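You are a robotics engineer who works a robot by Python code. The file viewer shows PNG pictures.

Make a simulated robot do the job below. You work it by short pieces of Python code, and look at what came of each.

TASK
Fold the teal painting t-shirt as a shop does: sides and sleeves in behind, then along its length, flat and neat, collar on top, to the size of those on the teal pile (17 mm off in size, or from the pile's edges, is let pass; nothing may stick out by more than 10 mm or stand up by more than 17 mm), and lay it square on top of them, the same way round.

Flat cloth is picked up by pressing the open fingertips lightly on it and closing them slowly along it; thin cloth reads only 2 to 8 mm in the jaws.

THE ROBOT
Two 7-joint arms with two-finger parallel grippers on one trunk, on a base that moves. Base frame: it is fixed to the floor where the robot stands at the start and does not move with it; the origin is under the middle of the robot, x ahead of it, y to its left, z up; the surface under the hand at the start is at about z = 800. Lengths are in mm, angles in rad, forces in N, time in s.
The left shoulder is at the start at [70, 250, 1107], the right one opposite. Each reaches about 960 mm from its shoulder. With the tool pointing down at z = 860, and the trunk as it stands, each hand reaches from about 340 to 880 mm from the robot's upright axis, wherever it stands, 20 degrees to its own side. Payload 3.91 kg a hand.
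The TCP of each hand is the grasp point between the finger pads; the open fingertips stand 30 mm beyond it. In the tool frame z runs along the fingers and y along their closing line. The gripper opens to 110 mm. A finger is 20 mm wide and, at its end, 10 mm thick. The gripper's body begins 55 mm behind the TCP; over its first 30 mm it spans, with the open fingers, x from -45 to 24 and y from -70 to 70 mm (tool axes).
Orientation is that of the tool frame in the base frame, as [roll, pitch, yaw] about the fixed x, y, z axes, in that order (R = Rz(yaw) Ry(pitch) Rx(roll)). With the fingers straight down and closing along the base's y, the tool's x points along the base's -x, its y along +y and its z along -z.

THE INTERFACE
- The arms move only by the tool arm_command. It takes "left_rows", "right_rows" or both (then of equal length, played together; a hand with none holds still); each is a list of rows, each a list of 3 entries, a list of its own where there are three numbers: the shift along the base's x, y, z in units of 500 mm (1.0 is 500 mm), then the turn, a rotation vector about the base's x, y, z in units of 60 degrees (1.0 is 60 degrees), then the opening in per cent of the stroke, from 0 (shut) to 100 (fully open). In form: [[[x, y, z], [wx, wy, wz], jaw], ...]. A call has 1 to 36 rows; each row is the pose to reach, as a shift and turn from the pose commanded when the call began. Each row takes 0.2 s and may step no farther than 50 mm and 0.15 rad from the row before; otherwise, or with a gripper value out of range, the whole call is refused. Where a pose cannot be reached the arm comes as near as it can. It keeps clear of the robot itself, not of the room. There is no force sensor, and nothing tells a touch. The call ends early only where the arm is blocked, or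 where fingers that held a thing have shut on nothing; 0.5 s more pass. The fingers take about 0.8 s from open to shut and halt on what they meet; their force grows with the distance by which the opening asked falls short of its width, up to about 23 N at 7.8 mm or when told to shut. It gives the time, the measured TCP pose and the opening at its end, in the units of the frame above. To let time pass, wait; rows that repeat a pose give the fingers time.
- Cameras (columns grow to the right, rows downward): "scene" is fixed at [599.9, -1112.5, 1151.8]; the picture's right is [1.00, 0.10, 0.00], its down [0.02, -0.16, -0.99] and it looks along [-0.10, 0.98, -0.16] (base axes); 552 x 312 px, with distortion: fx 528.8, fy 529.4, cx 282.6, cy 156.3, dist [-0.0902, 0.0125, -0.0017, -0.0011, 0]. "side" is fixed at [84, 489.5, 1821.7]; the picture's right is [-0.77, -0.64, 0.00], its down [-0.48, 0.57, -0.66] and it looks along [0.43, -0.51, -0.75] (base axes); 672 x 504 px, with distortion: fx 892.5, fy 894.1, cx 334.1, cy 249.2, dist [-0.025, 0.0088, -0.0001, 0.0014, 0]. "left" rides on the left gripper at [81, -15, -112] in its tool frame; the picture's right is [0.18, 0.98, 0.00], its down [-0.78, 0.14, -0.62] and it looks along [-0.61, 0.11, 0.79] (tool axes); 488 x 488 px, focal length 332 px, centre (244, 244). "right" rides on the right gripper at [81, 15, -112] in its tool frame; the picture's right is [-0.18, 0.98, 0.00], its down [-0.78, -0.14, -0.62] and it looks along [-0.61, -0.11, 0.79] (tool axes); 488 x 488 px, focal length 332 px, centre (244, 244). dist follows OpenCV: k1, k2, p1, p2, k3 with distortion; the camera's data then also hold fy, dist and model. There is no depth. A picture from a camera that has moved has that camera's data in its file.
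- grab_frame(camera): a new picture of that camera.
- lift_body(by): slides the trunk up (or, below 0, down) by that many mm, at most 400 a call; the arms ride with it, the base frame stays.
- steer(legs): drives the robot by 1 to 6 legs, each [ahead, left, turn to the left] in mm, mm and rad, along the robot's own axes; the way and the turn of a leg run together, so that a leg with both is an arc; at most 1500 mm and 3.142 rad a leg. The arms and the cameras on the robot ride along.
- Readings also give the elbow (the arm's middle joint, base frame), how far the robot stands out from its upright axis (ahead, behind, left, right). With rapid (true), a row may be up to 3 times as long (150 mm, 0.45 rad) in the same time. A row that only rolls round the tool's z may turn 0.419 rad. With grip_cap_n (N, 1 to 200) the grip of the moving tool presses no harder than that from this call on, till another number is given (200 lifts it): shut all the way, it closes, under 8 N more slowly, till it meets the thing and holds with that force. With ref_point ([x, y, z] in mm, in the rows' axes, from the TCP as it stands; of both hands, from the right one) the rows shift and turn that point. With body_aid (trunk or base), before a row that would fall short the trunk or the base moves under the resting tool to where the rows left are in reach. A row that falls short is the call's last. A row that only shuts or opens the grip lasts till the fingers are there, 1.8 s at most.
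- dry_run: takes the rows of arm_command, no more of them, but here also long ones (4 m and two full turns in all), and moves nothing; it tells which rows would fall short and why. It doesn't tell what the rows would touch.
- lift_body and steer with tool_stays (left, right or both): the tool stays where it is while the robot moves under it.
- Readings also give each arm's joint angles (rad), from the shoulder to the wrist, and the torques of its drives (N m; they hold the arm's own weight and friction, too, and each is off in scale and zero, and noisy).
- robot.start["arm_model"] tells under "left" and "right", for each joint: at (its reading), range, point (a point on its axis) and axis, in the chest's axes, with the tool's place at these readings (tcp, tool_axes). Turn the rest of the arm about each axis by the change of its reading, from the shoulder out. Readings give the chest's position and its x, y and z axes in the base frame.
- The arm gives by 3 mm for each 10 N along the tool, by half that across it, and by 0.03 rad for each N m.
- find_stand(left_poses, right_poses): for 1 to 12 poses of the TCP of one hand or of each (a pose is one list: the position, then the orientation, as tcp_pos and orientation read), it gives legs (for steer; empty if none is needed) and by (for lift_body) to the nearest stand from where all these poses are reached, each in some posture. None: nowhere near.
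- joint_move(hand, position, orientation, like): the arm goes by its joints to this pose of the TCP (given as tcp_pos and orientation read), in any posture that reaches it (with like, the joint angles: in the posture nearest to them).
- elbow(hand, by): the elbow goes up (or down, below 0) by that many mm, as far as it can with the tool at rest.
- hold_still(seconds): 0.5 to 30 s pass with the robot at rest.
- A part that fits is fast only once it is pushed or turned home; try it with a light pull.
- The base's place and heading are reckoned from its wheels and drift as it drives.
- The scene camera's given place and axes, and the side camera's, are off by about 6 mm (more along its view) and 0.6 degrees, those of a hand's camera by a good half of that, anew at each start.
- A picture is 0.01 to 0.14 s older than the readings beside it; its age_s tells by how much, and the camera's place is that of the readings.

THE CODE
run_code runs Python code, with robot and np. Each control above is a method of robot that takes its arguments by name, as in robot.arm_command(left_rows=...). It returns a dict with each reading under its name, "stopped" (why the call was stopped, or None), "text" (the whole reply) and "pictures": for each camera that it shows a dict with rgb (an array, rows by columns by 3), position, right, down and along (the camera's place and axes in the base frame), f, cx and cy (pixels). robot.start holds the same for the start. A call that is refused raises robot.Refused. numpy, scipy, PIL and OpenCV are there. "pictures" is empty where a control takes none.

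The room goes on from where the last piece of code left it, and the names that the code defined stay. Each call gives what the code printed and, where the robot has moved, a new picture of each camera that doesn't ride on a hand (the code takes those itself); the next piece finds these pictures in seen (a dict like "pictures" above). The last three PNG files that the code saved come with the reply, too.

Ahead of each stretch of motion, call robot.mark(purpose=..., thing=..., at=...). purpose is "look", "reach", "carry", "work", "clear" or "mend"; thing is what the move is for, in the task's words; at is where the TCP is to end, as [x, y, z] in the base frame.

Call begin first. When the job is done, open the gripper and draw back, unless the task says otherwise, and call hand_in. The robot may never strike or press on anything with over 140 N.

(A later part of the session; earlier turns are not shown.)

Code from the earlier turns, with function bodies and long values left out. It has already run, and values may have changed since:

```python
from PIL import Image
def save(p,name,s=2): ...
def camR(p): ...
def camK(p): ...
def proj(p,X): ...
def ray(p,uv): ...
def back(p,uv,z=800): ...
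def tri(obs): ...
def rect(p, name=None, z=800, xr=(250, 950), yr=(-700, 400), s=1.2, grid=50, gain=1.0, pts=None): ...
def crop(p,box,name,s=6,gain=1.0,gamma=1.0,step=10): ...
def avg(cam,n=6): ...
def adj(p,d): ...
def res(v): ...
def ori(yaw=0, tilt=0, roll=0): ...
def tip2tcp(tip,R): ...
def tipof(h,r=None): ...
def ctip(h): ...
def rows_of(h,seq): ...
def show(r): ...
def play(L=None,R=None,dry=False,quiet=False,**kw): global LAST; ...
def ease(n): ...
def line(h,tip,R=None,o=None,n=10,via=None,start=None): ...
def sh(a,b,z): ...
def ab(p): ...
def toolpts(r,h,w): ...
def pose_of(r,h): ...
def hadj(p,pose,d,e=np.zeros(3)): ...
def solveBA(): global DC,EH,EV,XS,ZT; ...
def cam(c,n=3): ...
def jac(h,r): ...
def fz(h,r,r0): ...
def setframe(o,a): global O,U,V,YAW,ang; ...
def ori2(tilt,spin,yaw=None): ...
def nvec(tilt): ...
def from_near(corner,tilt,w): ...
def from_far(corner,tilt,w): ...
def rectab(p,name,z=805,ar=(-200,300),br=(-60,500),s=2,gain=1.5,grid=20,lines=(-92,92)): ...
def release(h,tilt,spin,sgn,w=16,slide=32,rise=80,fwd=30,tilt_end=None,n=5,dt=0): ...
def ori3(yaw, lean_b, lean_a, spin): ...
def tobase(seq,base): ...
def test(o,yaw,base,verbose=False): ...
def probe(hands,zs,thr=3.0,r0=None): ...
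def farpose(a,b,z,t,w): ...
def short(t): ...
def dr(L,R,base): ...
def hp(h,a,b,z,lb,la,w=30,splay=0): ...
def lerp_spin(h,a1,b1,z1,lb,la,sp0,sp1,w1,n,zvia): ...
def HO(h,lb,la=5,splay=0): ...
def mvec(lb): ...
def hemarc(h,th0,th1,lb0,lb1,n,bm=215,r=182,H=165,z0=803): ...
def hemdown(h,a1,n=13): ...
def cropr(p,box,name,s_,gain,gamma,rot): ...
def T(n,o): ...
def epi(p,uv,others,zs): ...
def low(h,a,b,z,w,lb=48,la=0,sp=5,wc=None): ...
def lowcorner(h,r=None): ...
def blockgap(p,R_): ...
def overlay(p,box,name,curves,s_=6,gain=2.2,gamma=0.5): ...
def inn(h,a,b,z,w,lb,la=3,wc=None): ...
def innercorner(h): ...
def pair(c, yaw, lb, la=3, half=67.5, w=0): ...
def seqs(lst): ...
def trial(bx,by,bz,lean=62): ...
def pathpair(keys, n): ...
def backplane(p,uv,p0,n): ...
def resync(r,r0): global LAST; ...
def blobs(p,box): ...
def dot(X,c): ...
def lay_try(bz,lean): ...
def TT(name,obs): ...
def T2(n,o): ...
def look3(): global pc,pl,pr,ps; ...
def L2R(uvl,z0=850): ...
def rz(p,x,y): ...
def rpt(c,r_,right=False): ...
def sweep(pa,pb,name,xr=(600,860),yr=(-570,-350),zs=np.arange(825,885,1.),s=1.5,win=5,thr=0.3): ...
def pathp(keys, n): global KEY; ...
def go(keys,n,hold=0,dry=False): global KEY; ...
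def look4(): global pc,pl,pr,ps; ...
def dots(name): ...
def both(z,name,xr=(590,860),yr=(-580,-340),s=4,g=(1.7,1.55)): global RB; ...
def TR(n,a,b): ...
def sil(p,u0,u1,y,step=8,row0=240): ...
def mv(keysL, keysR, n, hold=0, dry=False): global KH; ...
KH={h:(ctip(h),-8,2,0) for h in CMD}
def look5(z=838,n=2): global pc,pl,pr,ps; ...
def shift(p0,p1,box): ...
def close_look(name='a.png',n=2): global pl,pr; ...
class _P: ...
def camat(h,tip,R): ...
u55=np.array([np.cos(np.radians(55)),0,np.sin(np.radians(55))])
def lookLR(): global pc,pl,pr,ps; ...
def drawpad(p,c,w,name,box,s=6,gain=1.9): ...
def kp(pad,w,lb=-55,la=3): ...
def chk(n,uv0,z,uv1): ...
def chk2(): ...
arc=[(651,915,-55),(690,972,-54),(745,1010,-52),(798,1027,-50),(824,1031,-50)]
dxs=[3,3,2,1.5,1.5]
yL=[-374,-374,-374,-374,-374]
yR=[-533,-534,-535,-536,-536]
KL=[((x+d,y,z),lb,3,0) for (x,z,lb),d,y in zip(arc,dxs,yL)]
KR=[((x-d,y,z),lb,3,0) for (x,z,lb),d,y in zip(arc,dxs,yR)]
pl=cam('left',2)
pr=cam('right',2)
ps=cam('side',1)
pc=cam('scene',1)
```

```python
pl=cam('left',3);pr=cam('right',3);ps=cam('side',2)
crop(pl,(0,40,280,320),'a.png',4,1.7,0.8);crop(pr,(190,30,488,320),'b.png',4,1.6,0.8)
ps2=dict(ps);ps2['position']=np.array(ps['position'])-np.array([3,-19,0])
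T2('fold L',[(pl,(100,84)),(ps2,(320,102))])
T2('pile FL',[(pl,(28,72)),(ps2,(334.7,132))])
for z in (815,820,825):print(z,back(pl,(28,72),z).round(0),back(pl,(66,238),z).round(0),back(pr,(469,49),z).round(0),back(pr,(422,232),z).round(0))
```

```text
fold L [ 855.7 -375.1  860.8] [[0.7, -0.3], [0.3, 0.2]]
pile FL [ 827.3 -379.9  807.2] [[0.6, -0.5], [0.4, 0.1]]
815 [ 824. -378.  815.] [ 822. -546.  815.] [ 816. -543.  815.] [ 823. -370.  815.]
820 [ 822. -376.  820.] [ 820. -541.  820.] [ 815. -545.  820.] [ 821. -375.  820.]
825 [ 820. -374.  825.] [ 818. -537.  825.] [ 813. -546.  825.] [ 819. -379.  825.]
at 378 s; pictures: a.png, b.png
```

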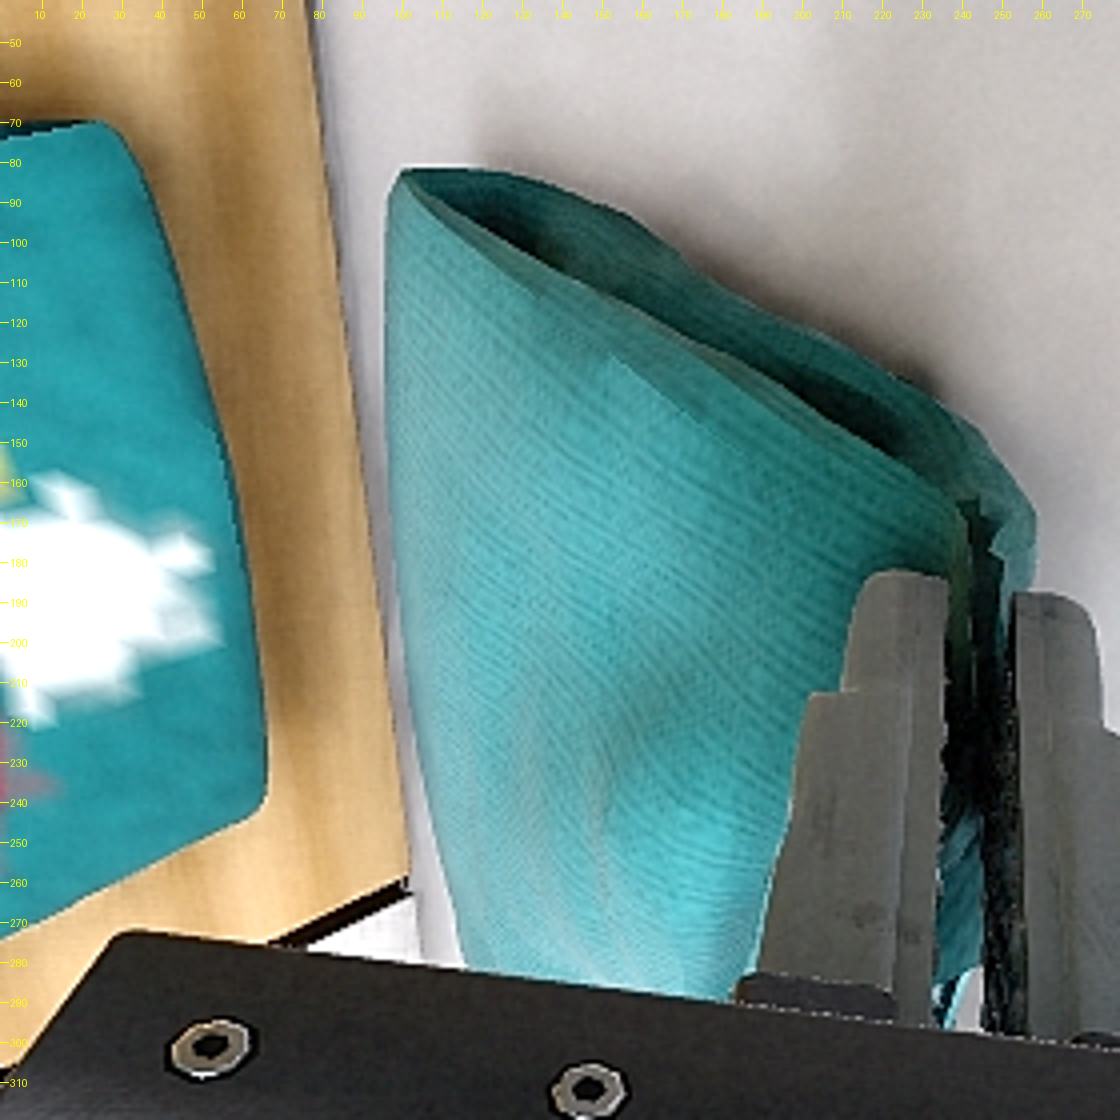

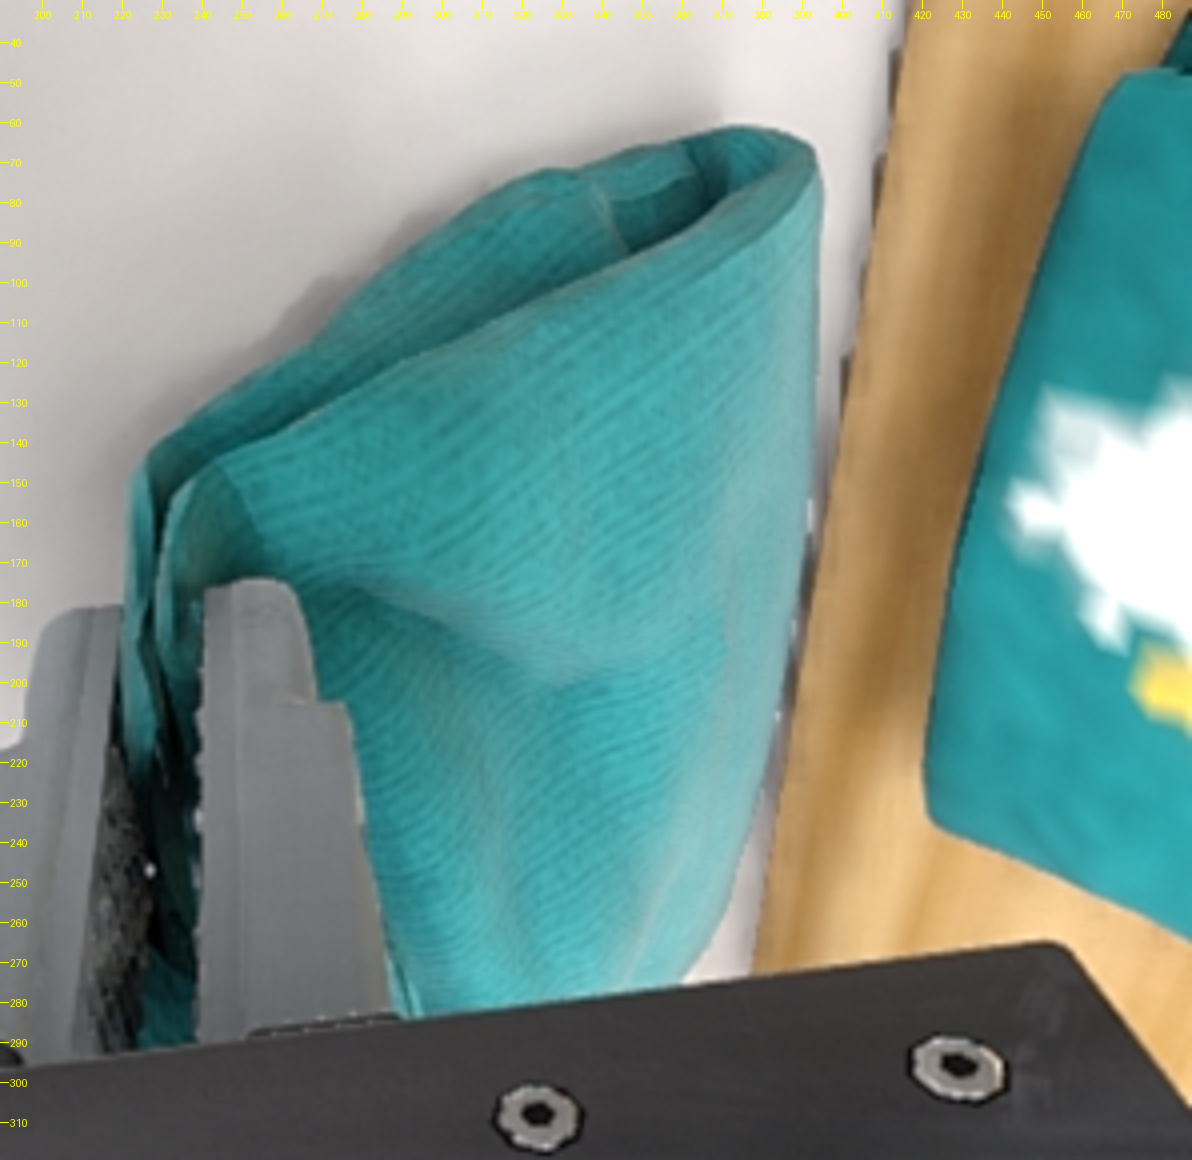

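```python
for z in (855,862,869):print(z,back(pl,(100,83),z).round(0),back(pr,(391,66),z).round(0),back(pl,(98,180),z).round(0),back(pr,(392,150),z).round(0))
for z in (870,880):print(z,back(pl,(120,82),z).round(0),back(pr,(375,61),z).round(0))
pc=cam('scene',2);pc2=dict(pc);pc2['position']=np.array(pc['position'])-np.array([7,-20,0])
for uv in ((500,262),(510,290),(528,311),(495,210),(490,174)):print(uv,[backplane(pc2,uv,[0,y,0],np.array([0,1.,0])).round(0).tolist() for y in (-460,-400)])
```

```text
855 [ 859. -377.  855.] [ 851. -542.  855.] [ 846. -460.  855.] [ 844. -477.  855.]
862 [ 855. -374.  862.] [ 847. -544.  862.] [ 842. -455.  862.] [ 840. -481.  862.]
869 [ 850. -371.  869.] [ 843. -547.  869.] [ 839. -450.  869.] [ 836. -485.  869.]
870 [ 867. -372.  870.] [ 855. -550.  870.]
880 [ 860. -368.  880.] [ 849. -553.  880.]
(500, 262) [[802.0, -460.0, 928.0], [821.0, -400.0, 906.0]]
(510, 290) [[817.0, -460.0, 892.0], [838.0, -400.0, 867.0]]
(528, 311) [[842.0, -460.0, 864.0], [865.0, -400.0, 837.0]]
(495, 210) [[791.0, -460.0, 993.0], [810.0, -400.0, 977.0]]
(490, 174) [[782.0, -460.0, 1036.0], [800.0, -400.0, 1025.0]]
at 378 s; pictures: none, as the robot has not moved
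```

```python
arc=[(808,1018,-50),(803,995,-50),(762,981,-51),(708,953,-53)]
dxs=[0.5,0,0,0.5];yL=[-374,-374,-373.5,-373];yR=[-536,-536,-536.5,-537]
KL=[((x+d,y,z),lb,3,0) for (x,z,lb),d,y in zip(arc,dxs,yL)];KR=[((x-d,y,z),lb,3,0) for (x,z,lb),d,y in zip(arc,dxs,yR)]
r=mv(KL[:2],KR[:2],9,hold=2)
pl=cam('left',2);pr=cam('right',2);ps=cam('side',1);pc=cam('scene',1)
Image.fromarray(np.hstack([pl['rgb'][:320],pr['rgb'][:320]])).point(lambda v:min(255,int(255*(v*1.7/255)**0.8))).resize((1952,640),Image.BICUBIC).save('c.png')
crop(ps,(300,0,510,200),'a.png',5,1.5)
crop(pc,(380,100,552,312),'b.png',5,1.7,0.8)
```

```text
t 380.0 stopped None
left tip [ 803.2 -375.1  994.9] err [ 0.2 -1.1 -0.1] rerr [-0.002 -0.006  0.002] w 6.3 tq [27.77, 2.04, 10.51, -1.39, -0.8, 0.28, -0.14]
right tip [ 803.4 -536.4  993.6] err [ 0.4 -0.4 -1.4] rerr [ 0.003  0.001 -0.002] w 8.1 tq [30.81, 1.75, 10.31, 0.04, -0.93, -0.53, 0.13]
elb [421.9, -58.0, 1089.3] [422.0, -824.9, 1010.9] qR [-2.325, 1.363, 2.498]
at 380 s; pictures: scene, side, c.png, a.png, b.png
```

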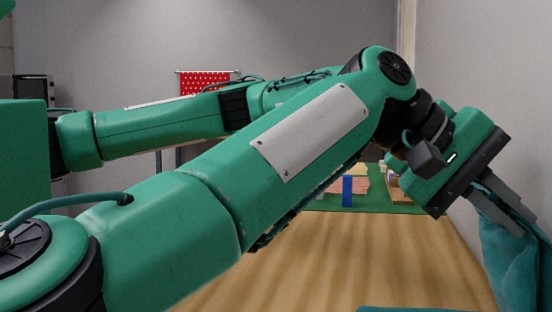

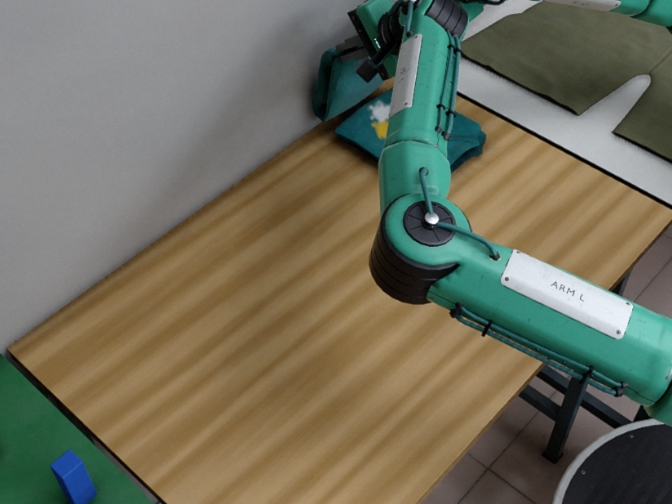

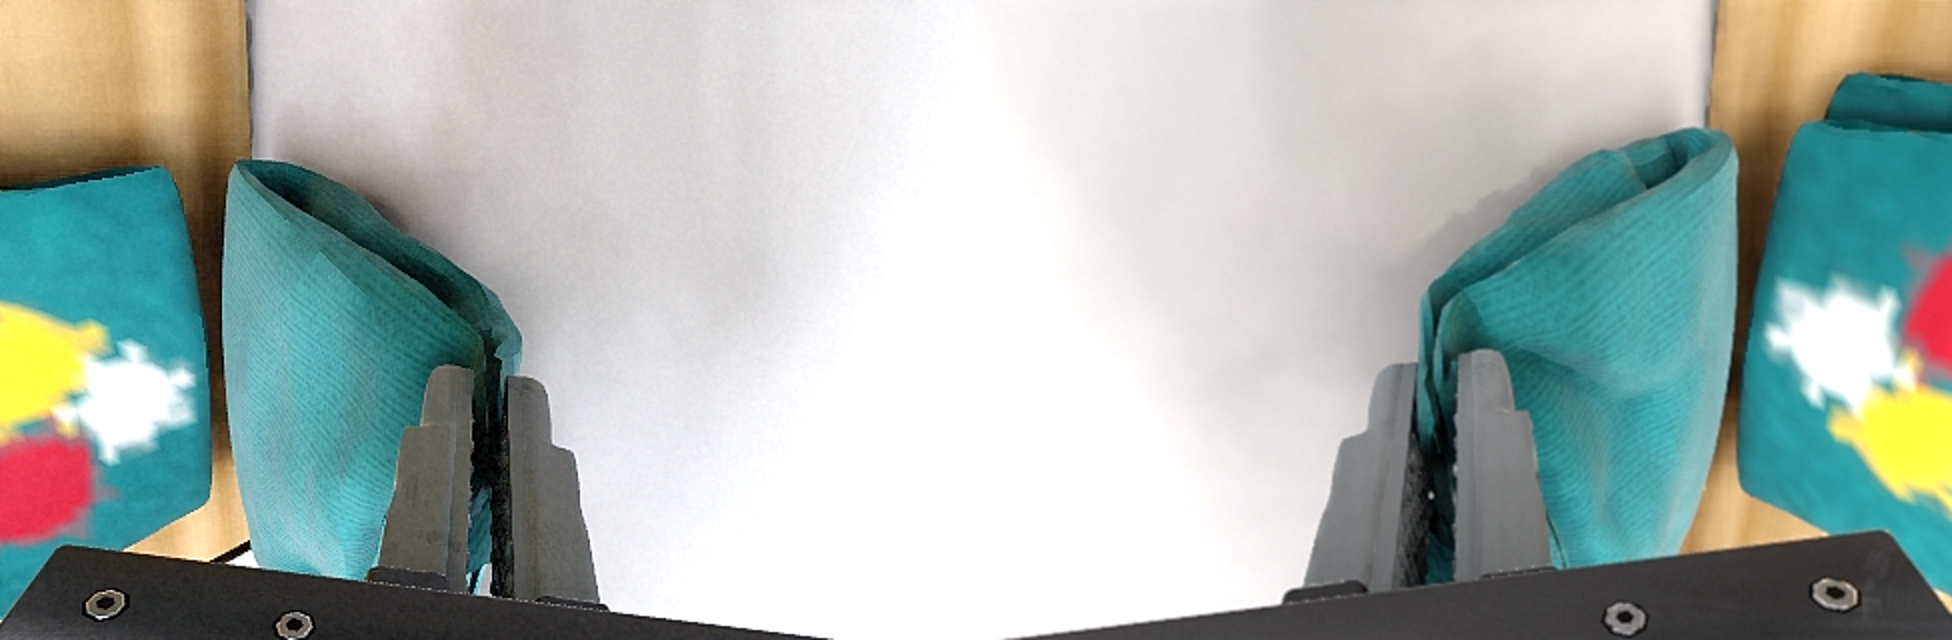

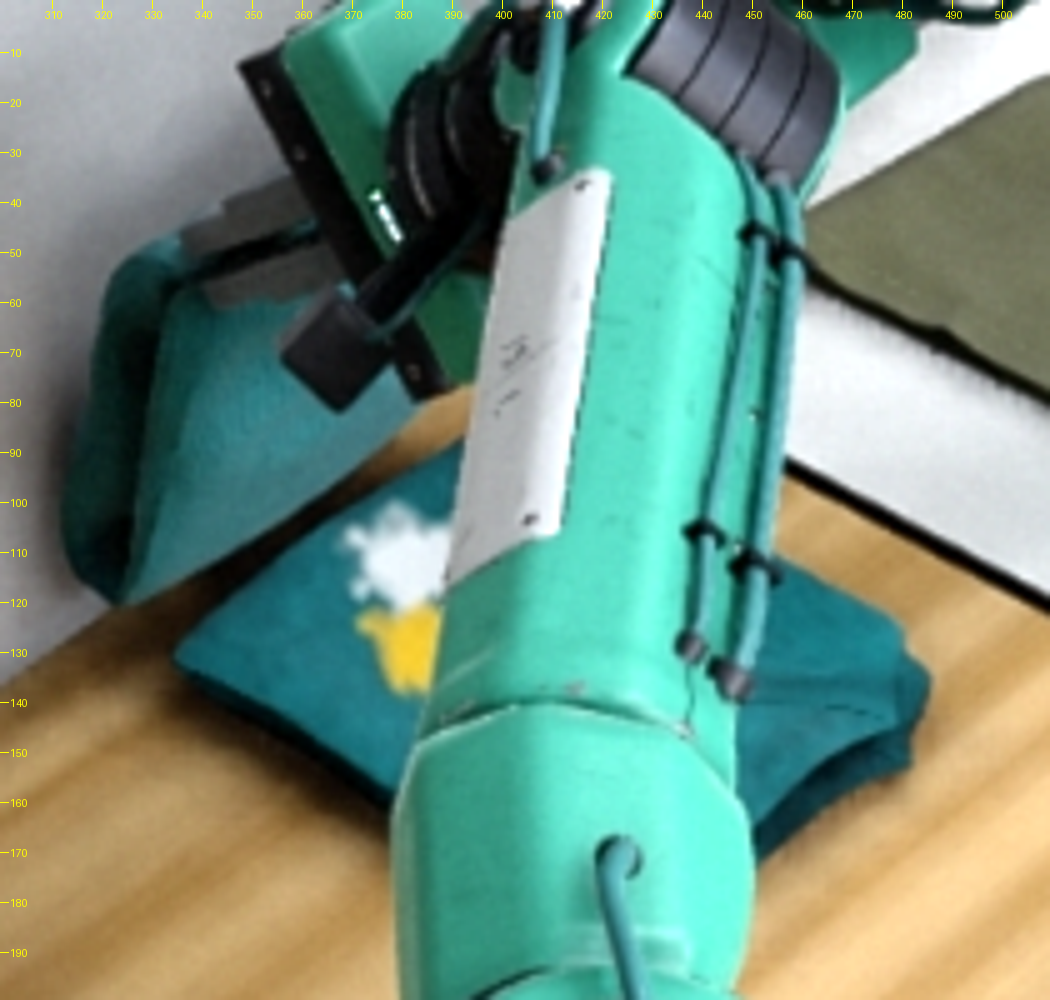

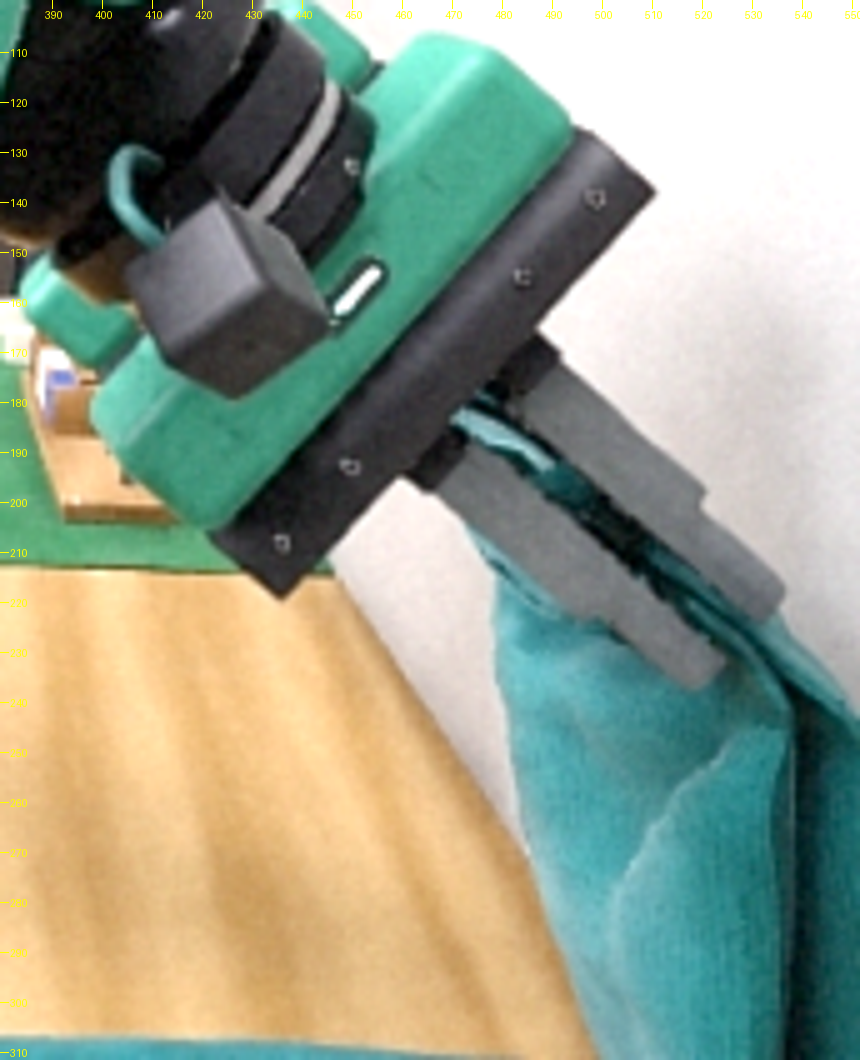

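```python
ps2=dict(ps);ps2['position']=np.array(ps['position'])-np.array([3,-19,0])
T2('fold L',[(pl,(119,81.5)),(ps2,(323.5,120.5))])
T2('pile FL',[(pl,(81,84)),(ps2,(334.7,132))])
for z in (828,834,840):print(z,back(pl,(119,81.5),z).round(0),back(pr,(377,68),z).round(0),back(pl,(112,170),z).round(0),back(pr,(380,150),z).round(0))
for z in (817,822):print(z,back(pl,(81,84),z).round(0),back(pl,(104,252),z).round(0),back(pl,(104,190),z).round(0),'|',back(pr,(412,63),z).round(0),back(pr,(382,240),z).round(0),back(pr,(387,165),z).round(0))
print('low',back(pr,(432,38),806).round(0))
```

```text
fold L [ 848.9 -374.3  825.2] [[-0.5, 0.1], [-0.1, -0.1]]
pile FL [ 827.4 -379.4  807.5] [[0.3, -0.1], [0.2, 0.1]]
828 [ 848. -373.  828.] [ 836. -543.  828.] [ 834. -448.  828.] [ 828. -480.  828.]
834 [ 844. -371.  834.] [ 832. -545.  834.] [ 830. -444.  834.] [ 825. -483.  834.]
840 [ 840. -369.  840.] [ 829. -547.  840.] [ 827. -440.  840.] [ 821. -487.  840.]
817 [ 822. -376.  817.] [ 821. -551.  817.] [ 830. -474.  817.] | [ 816. -544.  817.] [ 825. -374.  817.] [ 827. -461.  817.]
822 [ 820. -374.  822.] [ 818. -546.  822.] [ 827. -470.  822.] | [ 813. -546.  822.] [ 822. -379.  822.] [ 824. -464.  822.]
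low [ 810. -557.  806.]
at 380 s; pictures: none, as the robot has not moved
```

```python
arc=[(794,992,-50),(787,985,-50),(749,976,-51),(705,951,-53)]
dxs=[-1.5,-1.5,-0.5,0.5];yL=[-374,-374,-373.5,-373];yR=[-536,-536,-536.5,-537]
KL=[((x+d,y,z),lb,3,0) for (x,z,lb),d,y in zip(arc,dxs,yL)];KR=[((x-d,y,z),lb,3,0) for (x,z,lb),d,y in zip(arc,dxs,yR)]
robot.mark(purpose="mend",thing="teal painting t-shirt, lay it square on the pile",at=[682,-373,969])
r=mv(KL,KR,18,hold=1)
def lookH():
    global pl,pr,ps,pc
    pl=cam('left',2);pr=cam('right',2);ps=cam('side',1);pc=cam('scene',1)
    Image.fromarray(np.hstack([pl['rgb'][:320],pr['rgb'][:320]])).point(lambda v:min(255,int(255*(v*1.7/255)**0.8))).resize((1952,640),Image.BICUBIC).save('c.png')
    crop(ps,(300,20,510,200),'a.png',5,1.5)
    crop(pc,(280,150,552,312),'b.png',5,1.7,0.8)
lookH()
```

```text
t 384.5 stopped None
left tip [ 705.5 -374.4  950.8] err [-0.  -1.4 -0.2] rerr [ 0.004  0.002 -0.   ] w 6.3 tq [23.59, 1.06, 11.17, -1.59, -0.8, -0.01, -0.24]
right tip [ 704.2 -537.4  949.9] err [-0.3 -0.4 -1.1] rerr [-0.     0.002 -0.001] w 8.1 tq [26.95, 2.48, 10.65, -0.56, -0.98, -0.38, 0.1]
elb [406.9, -10.1, 1073.0] [395.1, -876.0, 978.0] qR [-2.44, 1.47, 2.723]
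at 385 s; pictures: scene, side, c.png, a.png, b.png
```

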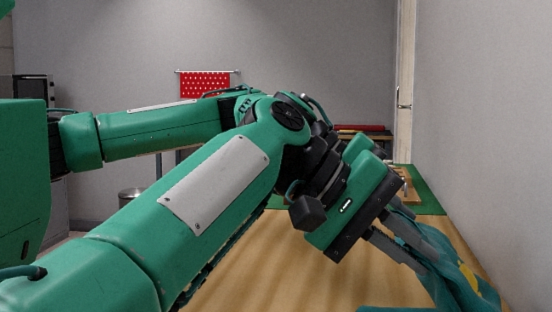

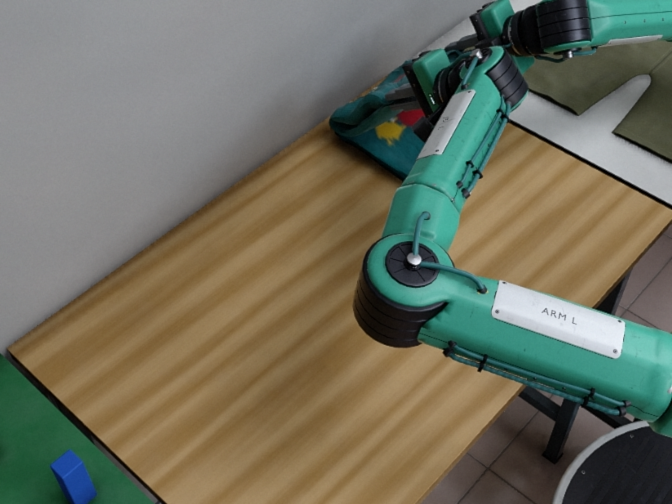

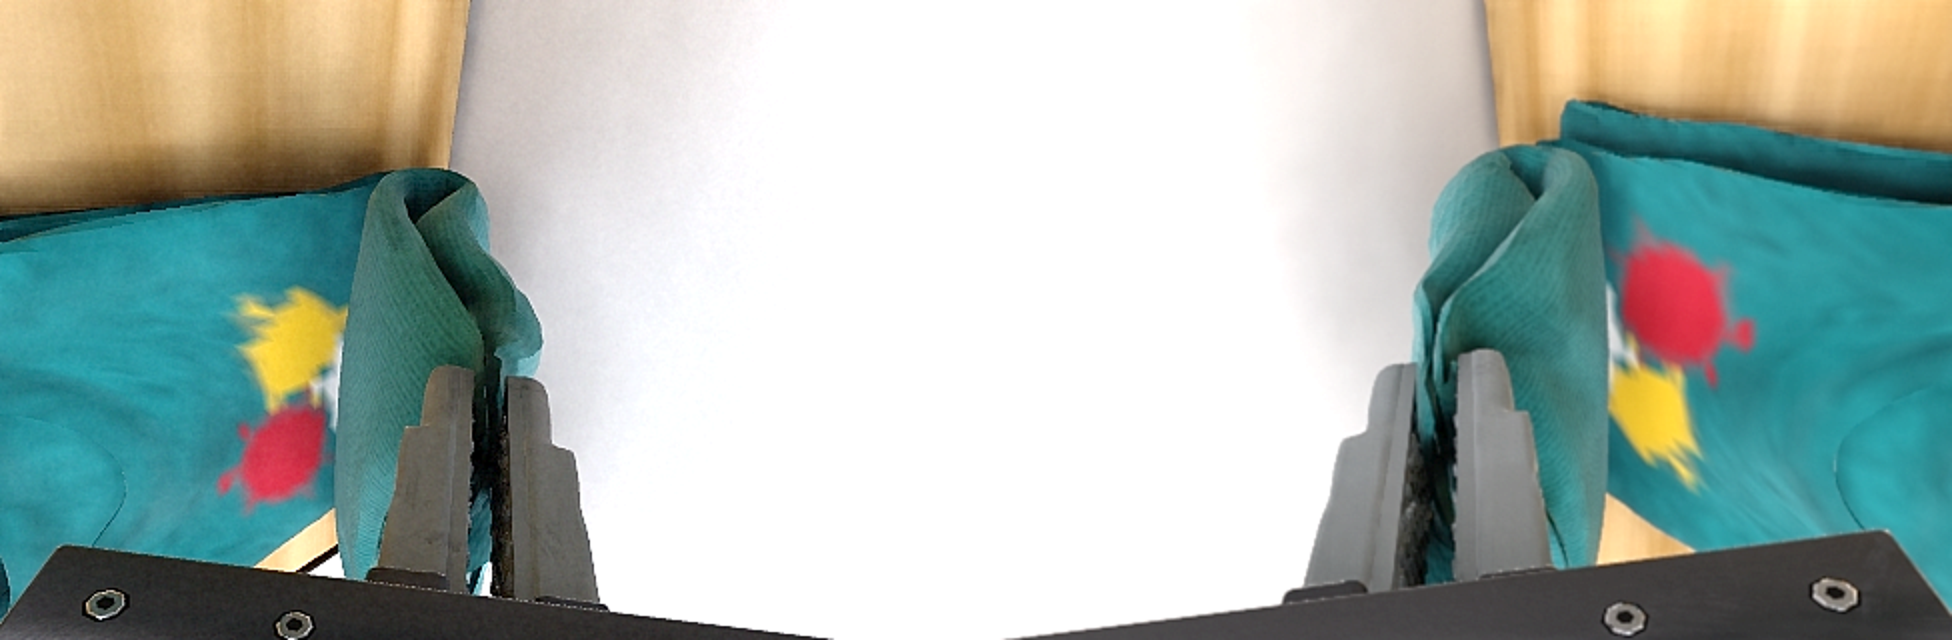

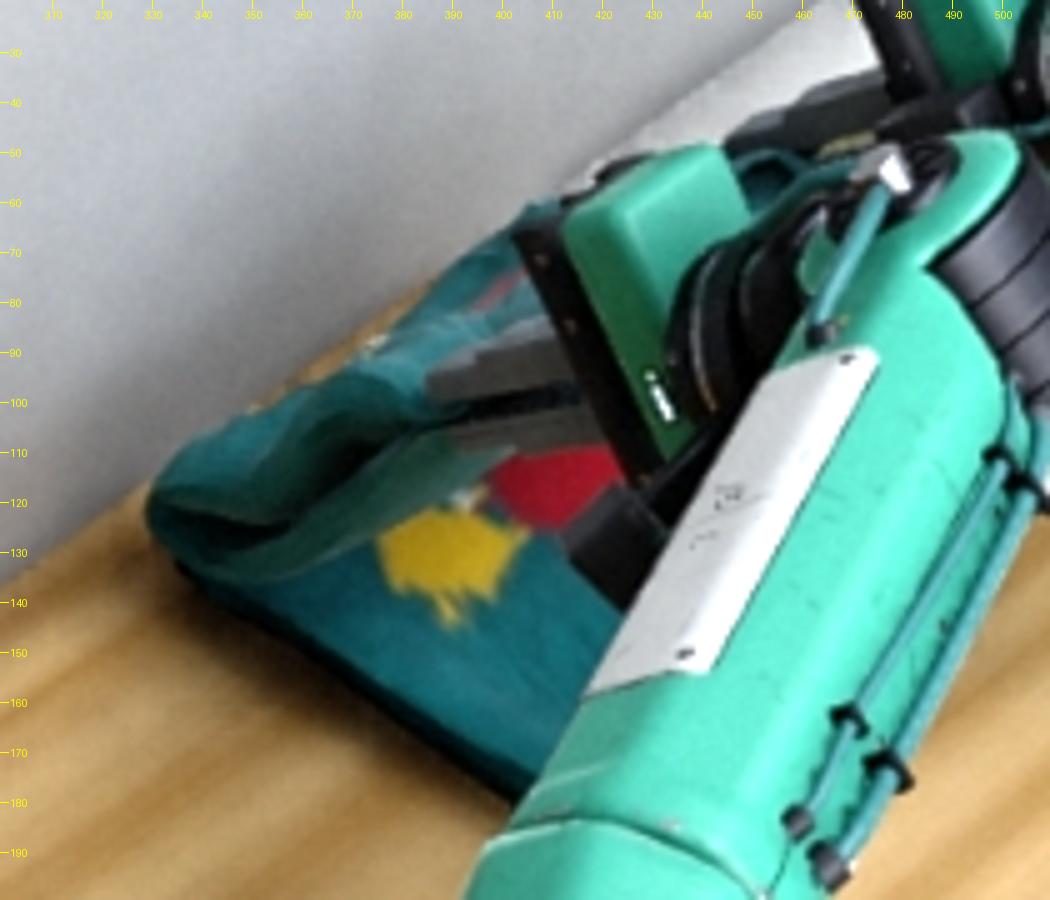

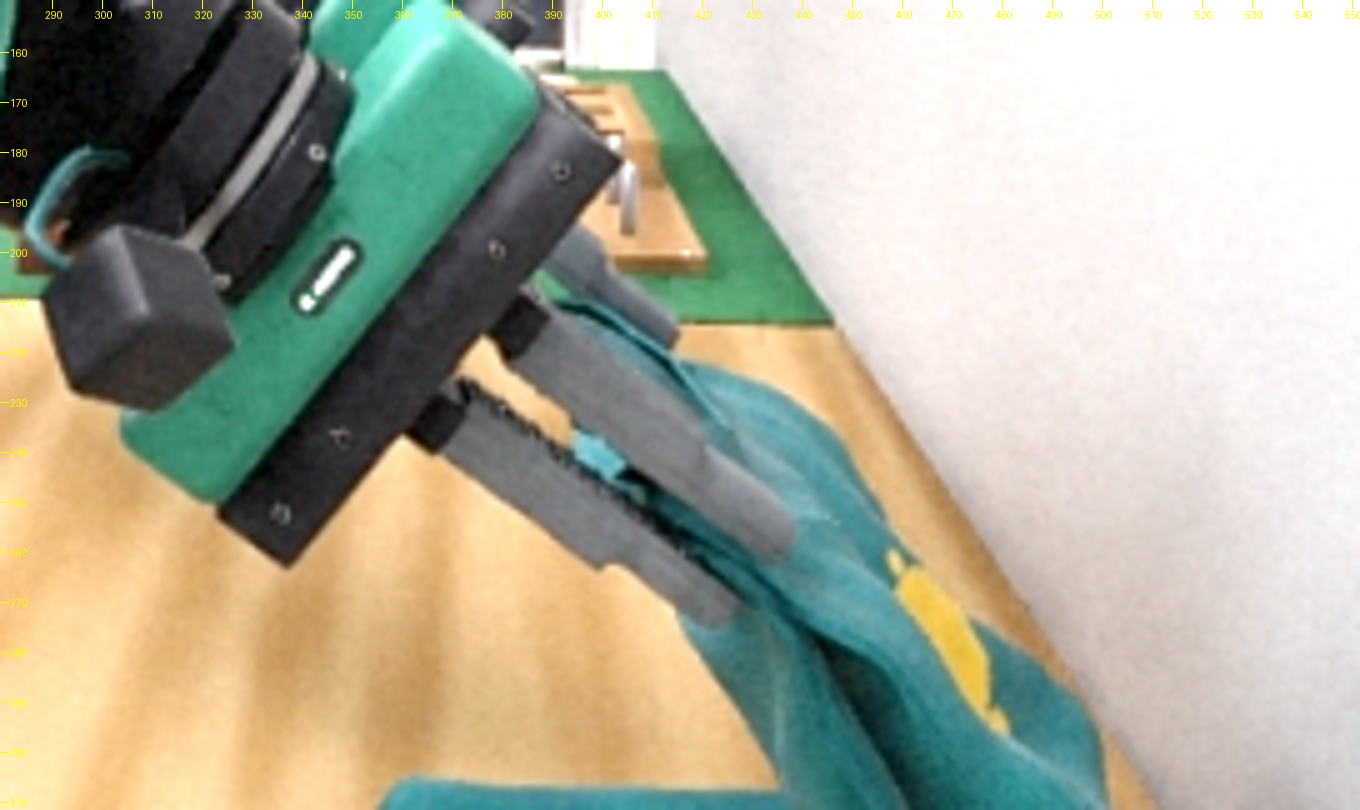

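```python
arc=[(668,905,-54),(650,866,-55)]
dxs=[1,1.5];yL=[-372.5,-372];yR=[-537.5,-538]
KL=[((x+d,y,z),lb,3,0) for (x,z,lb),d,y in zip(arc,dxs,yL)];KR=[((x-d,y,z),lb,3,0) for (x,z,lb),d,y in zip(arc,dxs,yR)]
r=mv(KL,KR,12,hold=1)
lookLR()
crop(pc,(280,200,552,312),'b.png',6,1.7,0.8)
```

```text
t 387.3 stopped None
left tip [ 651.2 -373.2  865.8] err [-0.3 -1.2 -0.2] rerr [0.    0.003 0.004] w 6.3 tq [23.28, 1.28, 11.37, -0.76, -0.83, -0.16, -0.23]
right tip [ 648.5 -538.7  864.7] err [ 0.  -0.7 -1.3] rerr [ 0.006  0.001 -0.   ] w 8.1 tq [23.69, 3.25, 10.08, 0.65, -1.07, -0.27, 0.17]
elb [405.1, 4.0, 1031.9] [370.0, -900.8, 928.8] qR [-2.644, 1.466, 2.883]
at 387 s; pictures: scene, side, c.png, a.png, b.png
```

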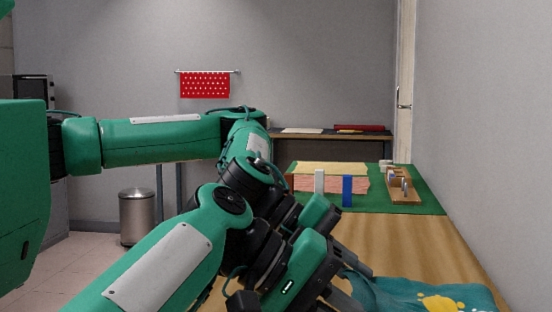

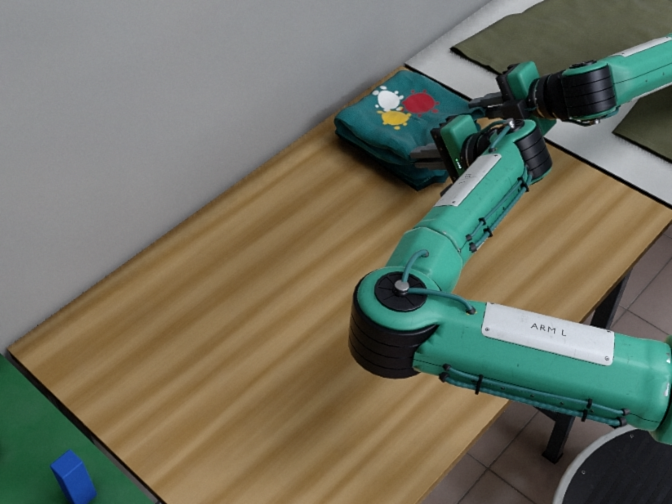

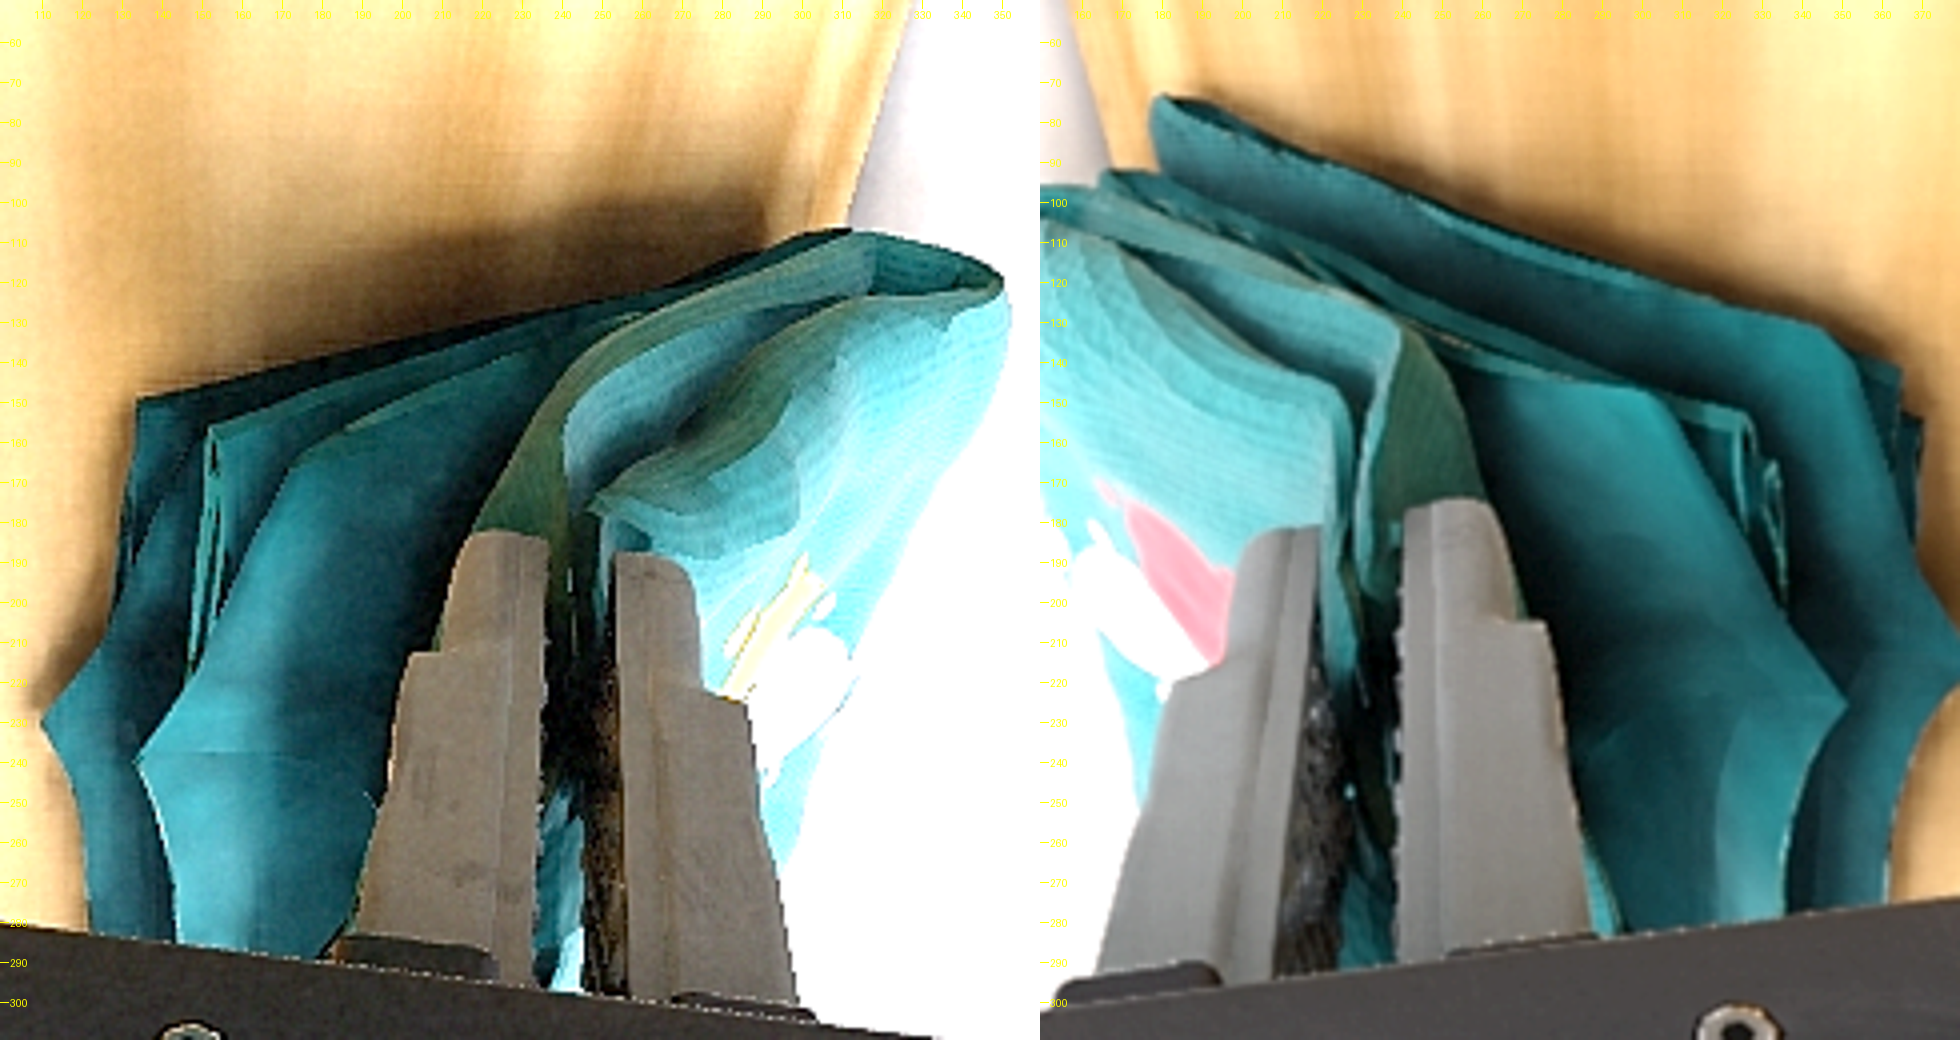

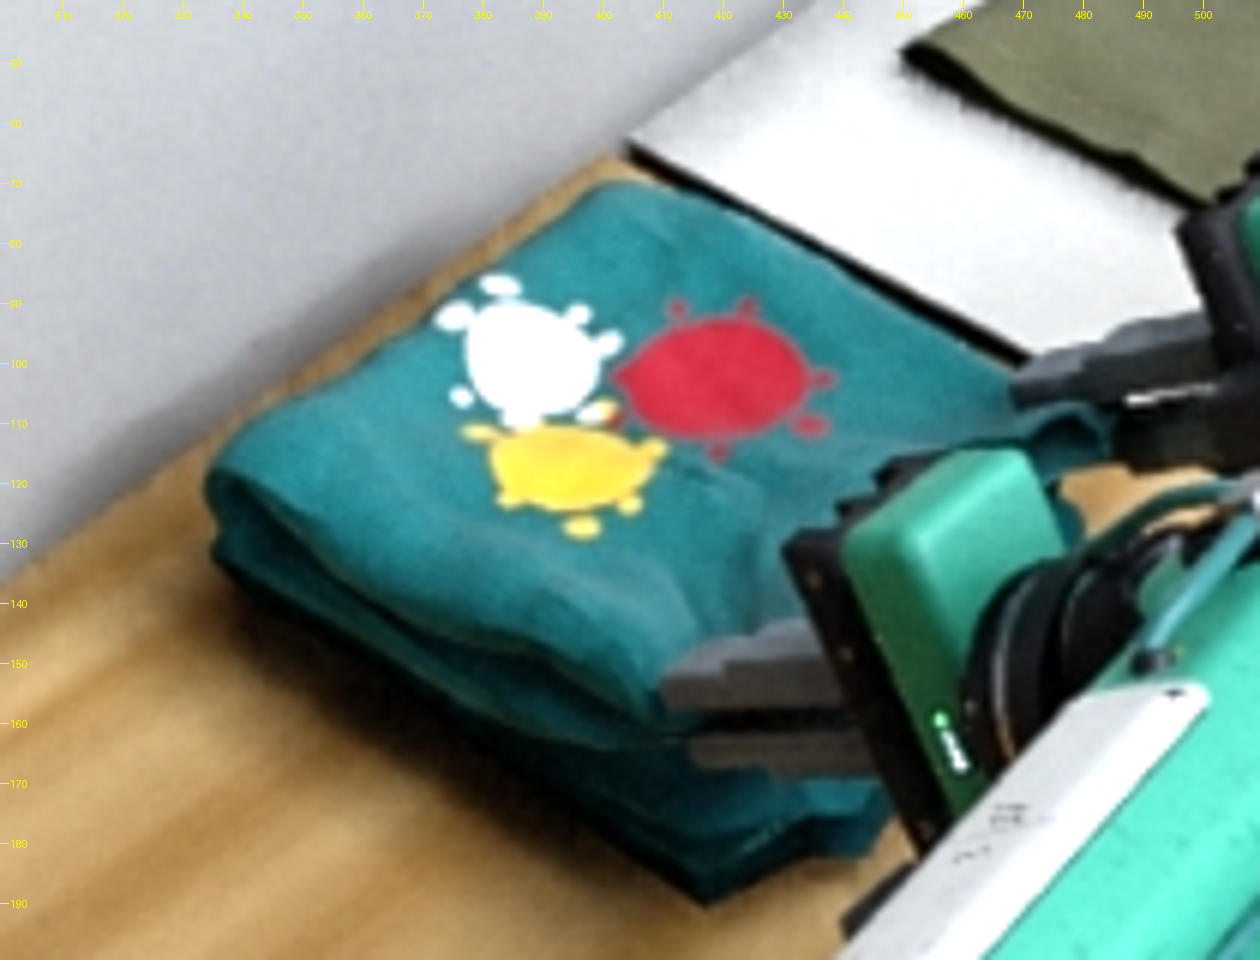

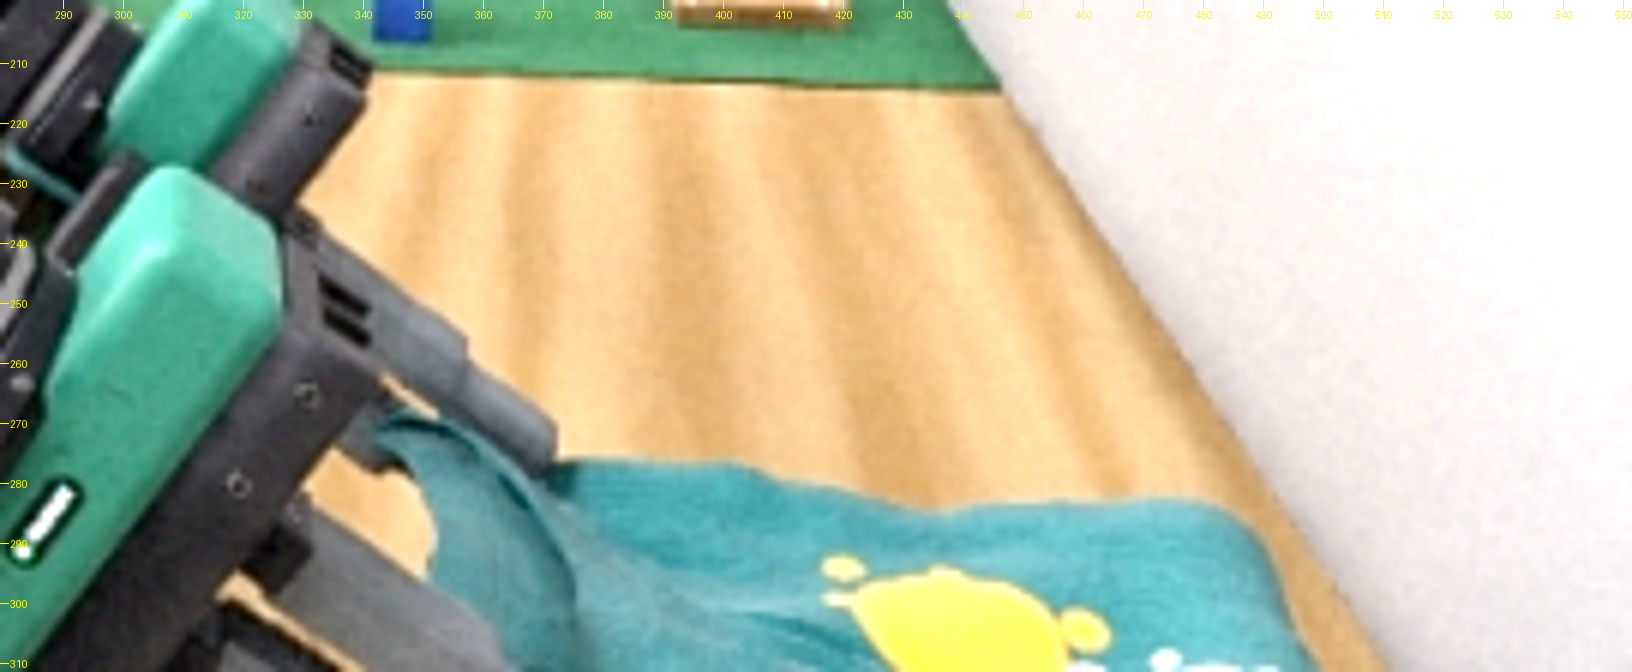

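```python
ps=cam('side',3);pc=cam('scene',3)
def P2(p,off):
    q=dict(p);q['position']=np.array(p['position'])-np.array(off);return q
ps2=P2(ps,(3,-19,0));pc2=P2(pc,(7,-20,0))
def teal(a):
    a=a.astype(float);return (a[...,1]>a[...,0]*1.35)&(a[...,2]>a[...,0]*1.35)
m=teal(ps['rgb'])
for u in range(338,402,8):
    v=60+np.argmax(m[60:135,u])-0.5;print((u,v),back(ps2,(u,v),851).round(0),end=' | ')
print()
print('pile corner',back(ps2,(334.7,132),818).round(0),'my corner',back(ps2,(333.5,121),840).round(0))
print('L collar tip',backplane(pc2,(342,272),[0,-405,0],np.array([0,1.,0])).round(0))
print(sil(pc2,376,500,-385,row0=265))
for n,p,uv,zs in (('pile L tip',pl,(133,239),(820,824)),('pile R tip',pr,(351,226),(820,824)),('pile L hem',pl,(152,156),(816,820)),('pile R hem',pr,(326,152),(816,820)),('pile L sh',pl,(173,166),(824,828)),('pile R sh',pr,(302,147),(824,828)),('low L hem',pl,(134,149),(803,806)),('low R sh',pr,(345,131),(808,812)),('my L edge',pl,(241,150),(848,853)),('my R edge',pr,(239,131),(848,853))):
    print(n,[back(p,uv,z).round(0).tolist() for z in zs])
```

```text
(338, np.float64(113.5)) [ 821. -381.  851.] | (346, np.float64(107.5)) [ 821. -401.  851.] | (354, np.float64(103.5)) [ 817. -418.  851.] | (362, np.float64(98.5)) [ 815. -437.  851.] | (370, np.float64(93.5)) [ 813. -457.  851.] | (378, np.float64(86.5)) [ 814. -480.  851.] | (386, np.float64(80.5)) [ 814. -502.  851.] | (394, np.float64(75.5)) [ 812. -523.  851.] | 
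pile corner [ 820. -370.  818.] my corner [ 823. -371.  840.]
L collar tip [ 611. -405.  889.]
[(658, np.float64(874.4)), (669, np.float64(874.7)), (680, np.float64(875.0)), (691, np.float64(875.3)), (702, np.float64(871.2)), (713, np.float64(870.0)), (724, np.float64(867.4)), (735, np.float64(864.7)), (746, np.float64(865.0)), (757, np.float64(866.7)), (768, np.float64(867.0)), (779, np.float64(867.2)), (790, np.float64(868.9)), (801, np.float64(867.7)), (813, np.float64(860.6)), (826, np.float64(834.2))]
pile L tip [[620.0, -408.0, 820.0], [617.0, -403.0, 824.0]]
pile R tip [[617.0, -510.0, 820.0], [614.0, -514.0, 824.0]]
pile L hem [[639.0, -365.0, 816.0], [635.0, -362.0, 820.0]]
pile R hem [[637.0, -544.0, 816.0], [633.0, -547.0, 820.0]]
pile L sh [[646.0, -369.0, 824.0], [641.0, -366.0, 828.0]]
pile R sh [[645.0, -548.0, 824.0], [640.0, -551.0, 828.0]]
low L hem [[638.0, -366.0, 803.0], [636.0, -364.0, 806.0]]
low R sh [[632.0, -553.0, 808.0], [628.0, -555.0, 812.0]]
my L edge [[671.0, -357.0, 848.0], [663.0, -353.0, 853.0]]
my R edge [[661.0, -562.0, 848.0], [653.0, -566.0, 853.0]]
at 387 s; pictures: none, as the robot has not moved
```

```python
cL=np.array([649,-375,844.]);cR=np.array([645.5,-535,845.5])
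r=mv([(cL,-55,3,0)],[(cR,-55,3,0)],6)
robot.mark(purpose="clear",thing="teal painting t-shirt",at=[590,-375,900])
KH['left']=(cL,-55,3,5);KH['right']=(cR,-55,3,6)
r=mv([(cL+(25-3.2)*u55,-55,3,50)],[(cR+(25-4)*u55,-55,3,50)],8,hold=1)
lookLR()
crop(pc,(280,200,552,312),'b.png',6,1.7,0.8)
```

```text
t 389.0 stopped None
left tip [ 648.9 -375.8  843.5] err [-0.1 -0.8 -0.5] rerr [0.    0.003 0.004] w 6.3 tq [22.07, 0.71, 10.76, -0.06, -0.63, -0.12, -0.24]
right tip [ 645.5 -535.5  844.6] err [-0.  -0.5 -0.9] rerr [ 0.006 -0.001 -0.   ] w 8.1 tq [23.42, 3.68, 9.85, 1.98, -0.94, -0.42, 0.17]
elb [407.0, 1.2, 1018.9] [368.0, -900.0, 920.0] qR [-2.688, 1.45, 2.913]
t 391.8 stopped None
left tip [ 661.2 -376.5  861.6] err [-0.3 -1.5 -0.3] rerr [0.004 0.001 0.003] w 50.3 tq [23.23, 0.09, 10.96, 0.1, -0.82, -0.01, -0.2]
right tip [ 656.9 -535.8  861.9] err [-0.7 -0.8 -0.8] rerr [ 0.003 -0.001 -0.   ] w 50.3 tq [24.44, 3.4, 10.21, 1.92, -1.09, -0.5, 0.14]
elb [408.1, -1.0, 1028.2] [373.0, -897.1, 928.9] qR [-2.651, 1.452, 2.878]
at 392 s; pictures: scene, side, c.png, a.png, b.png
```

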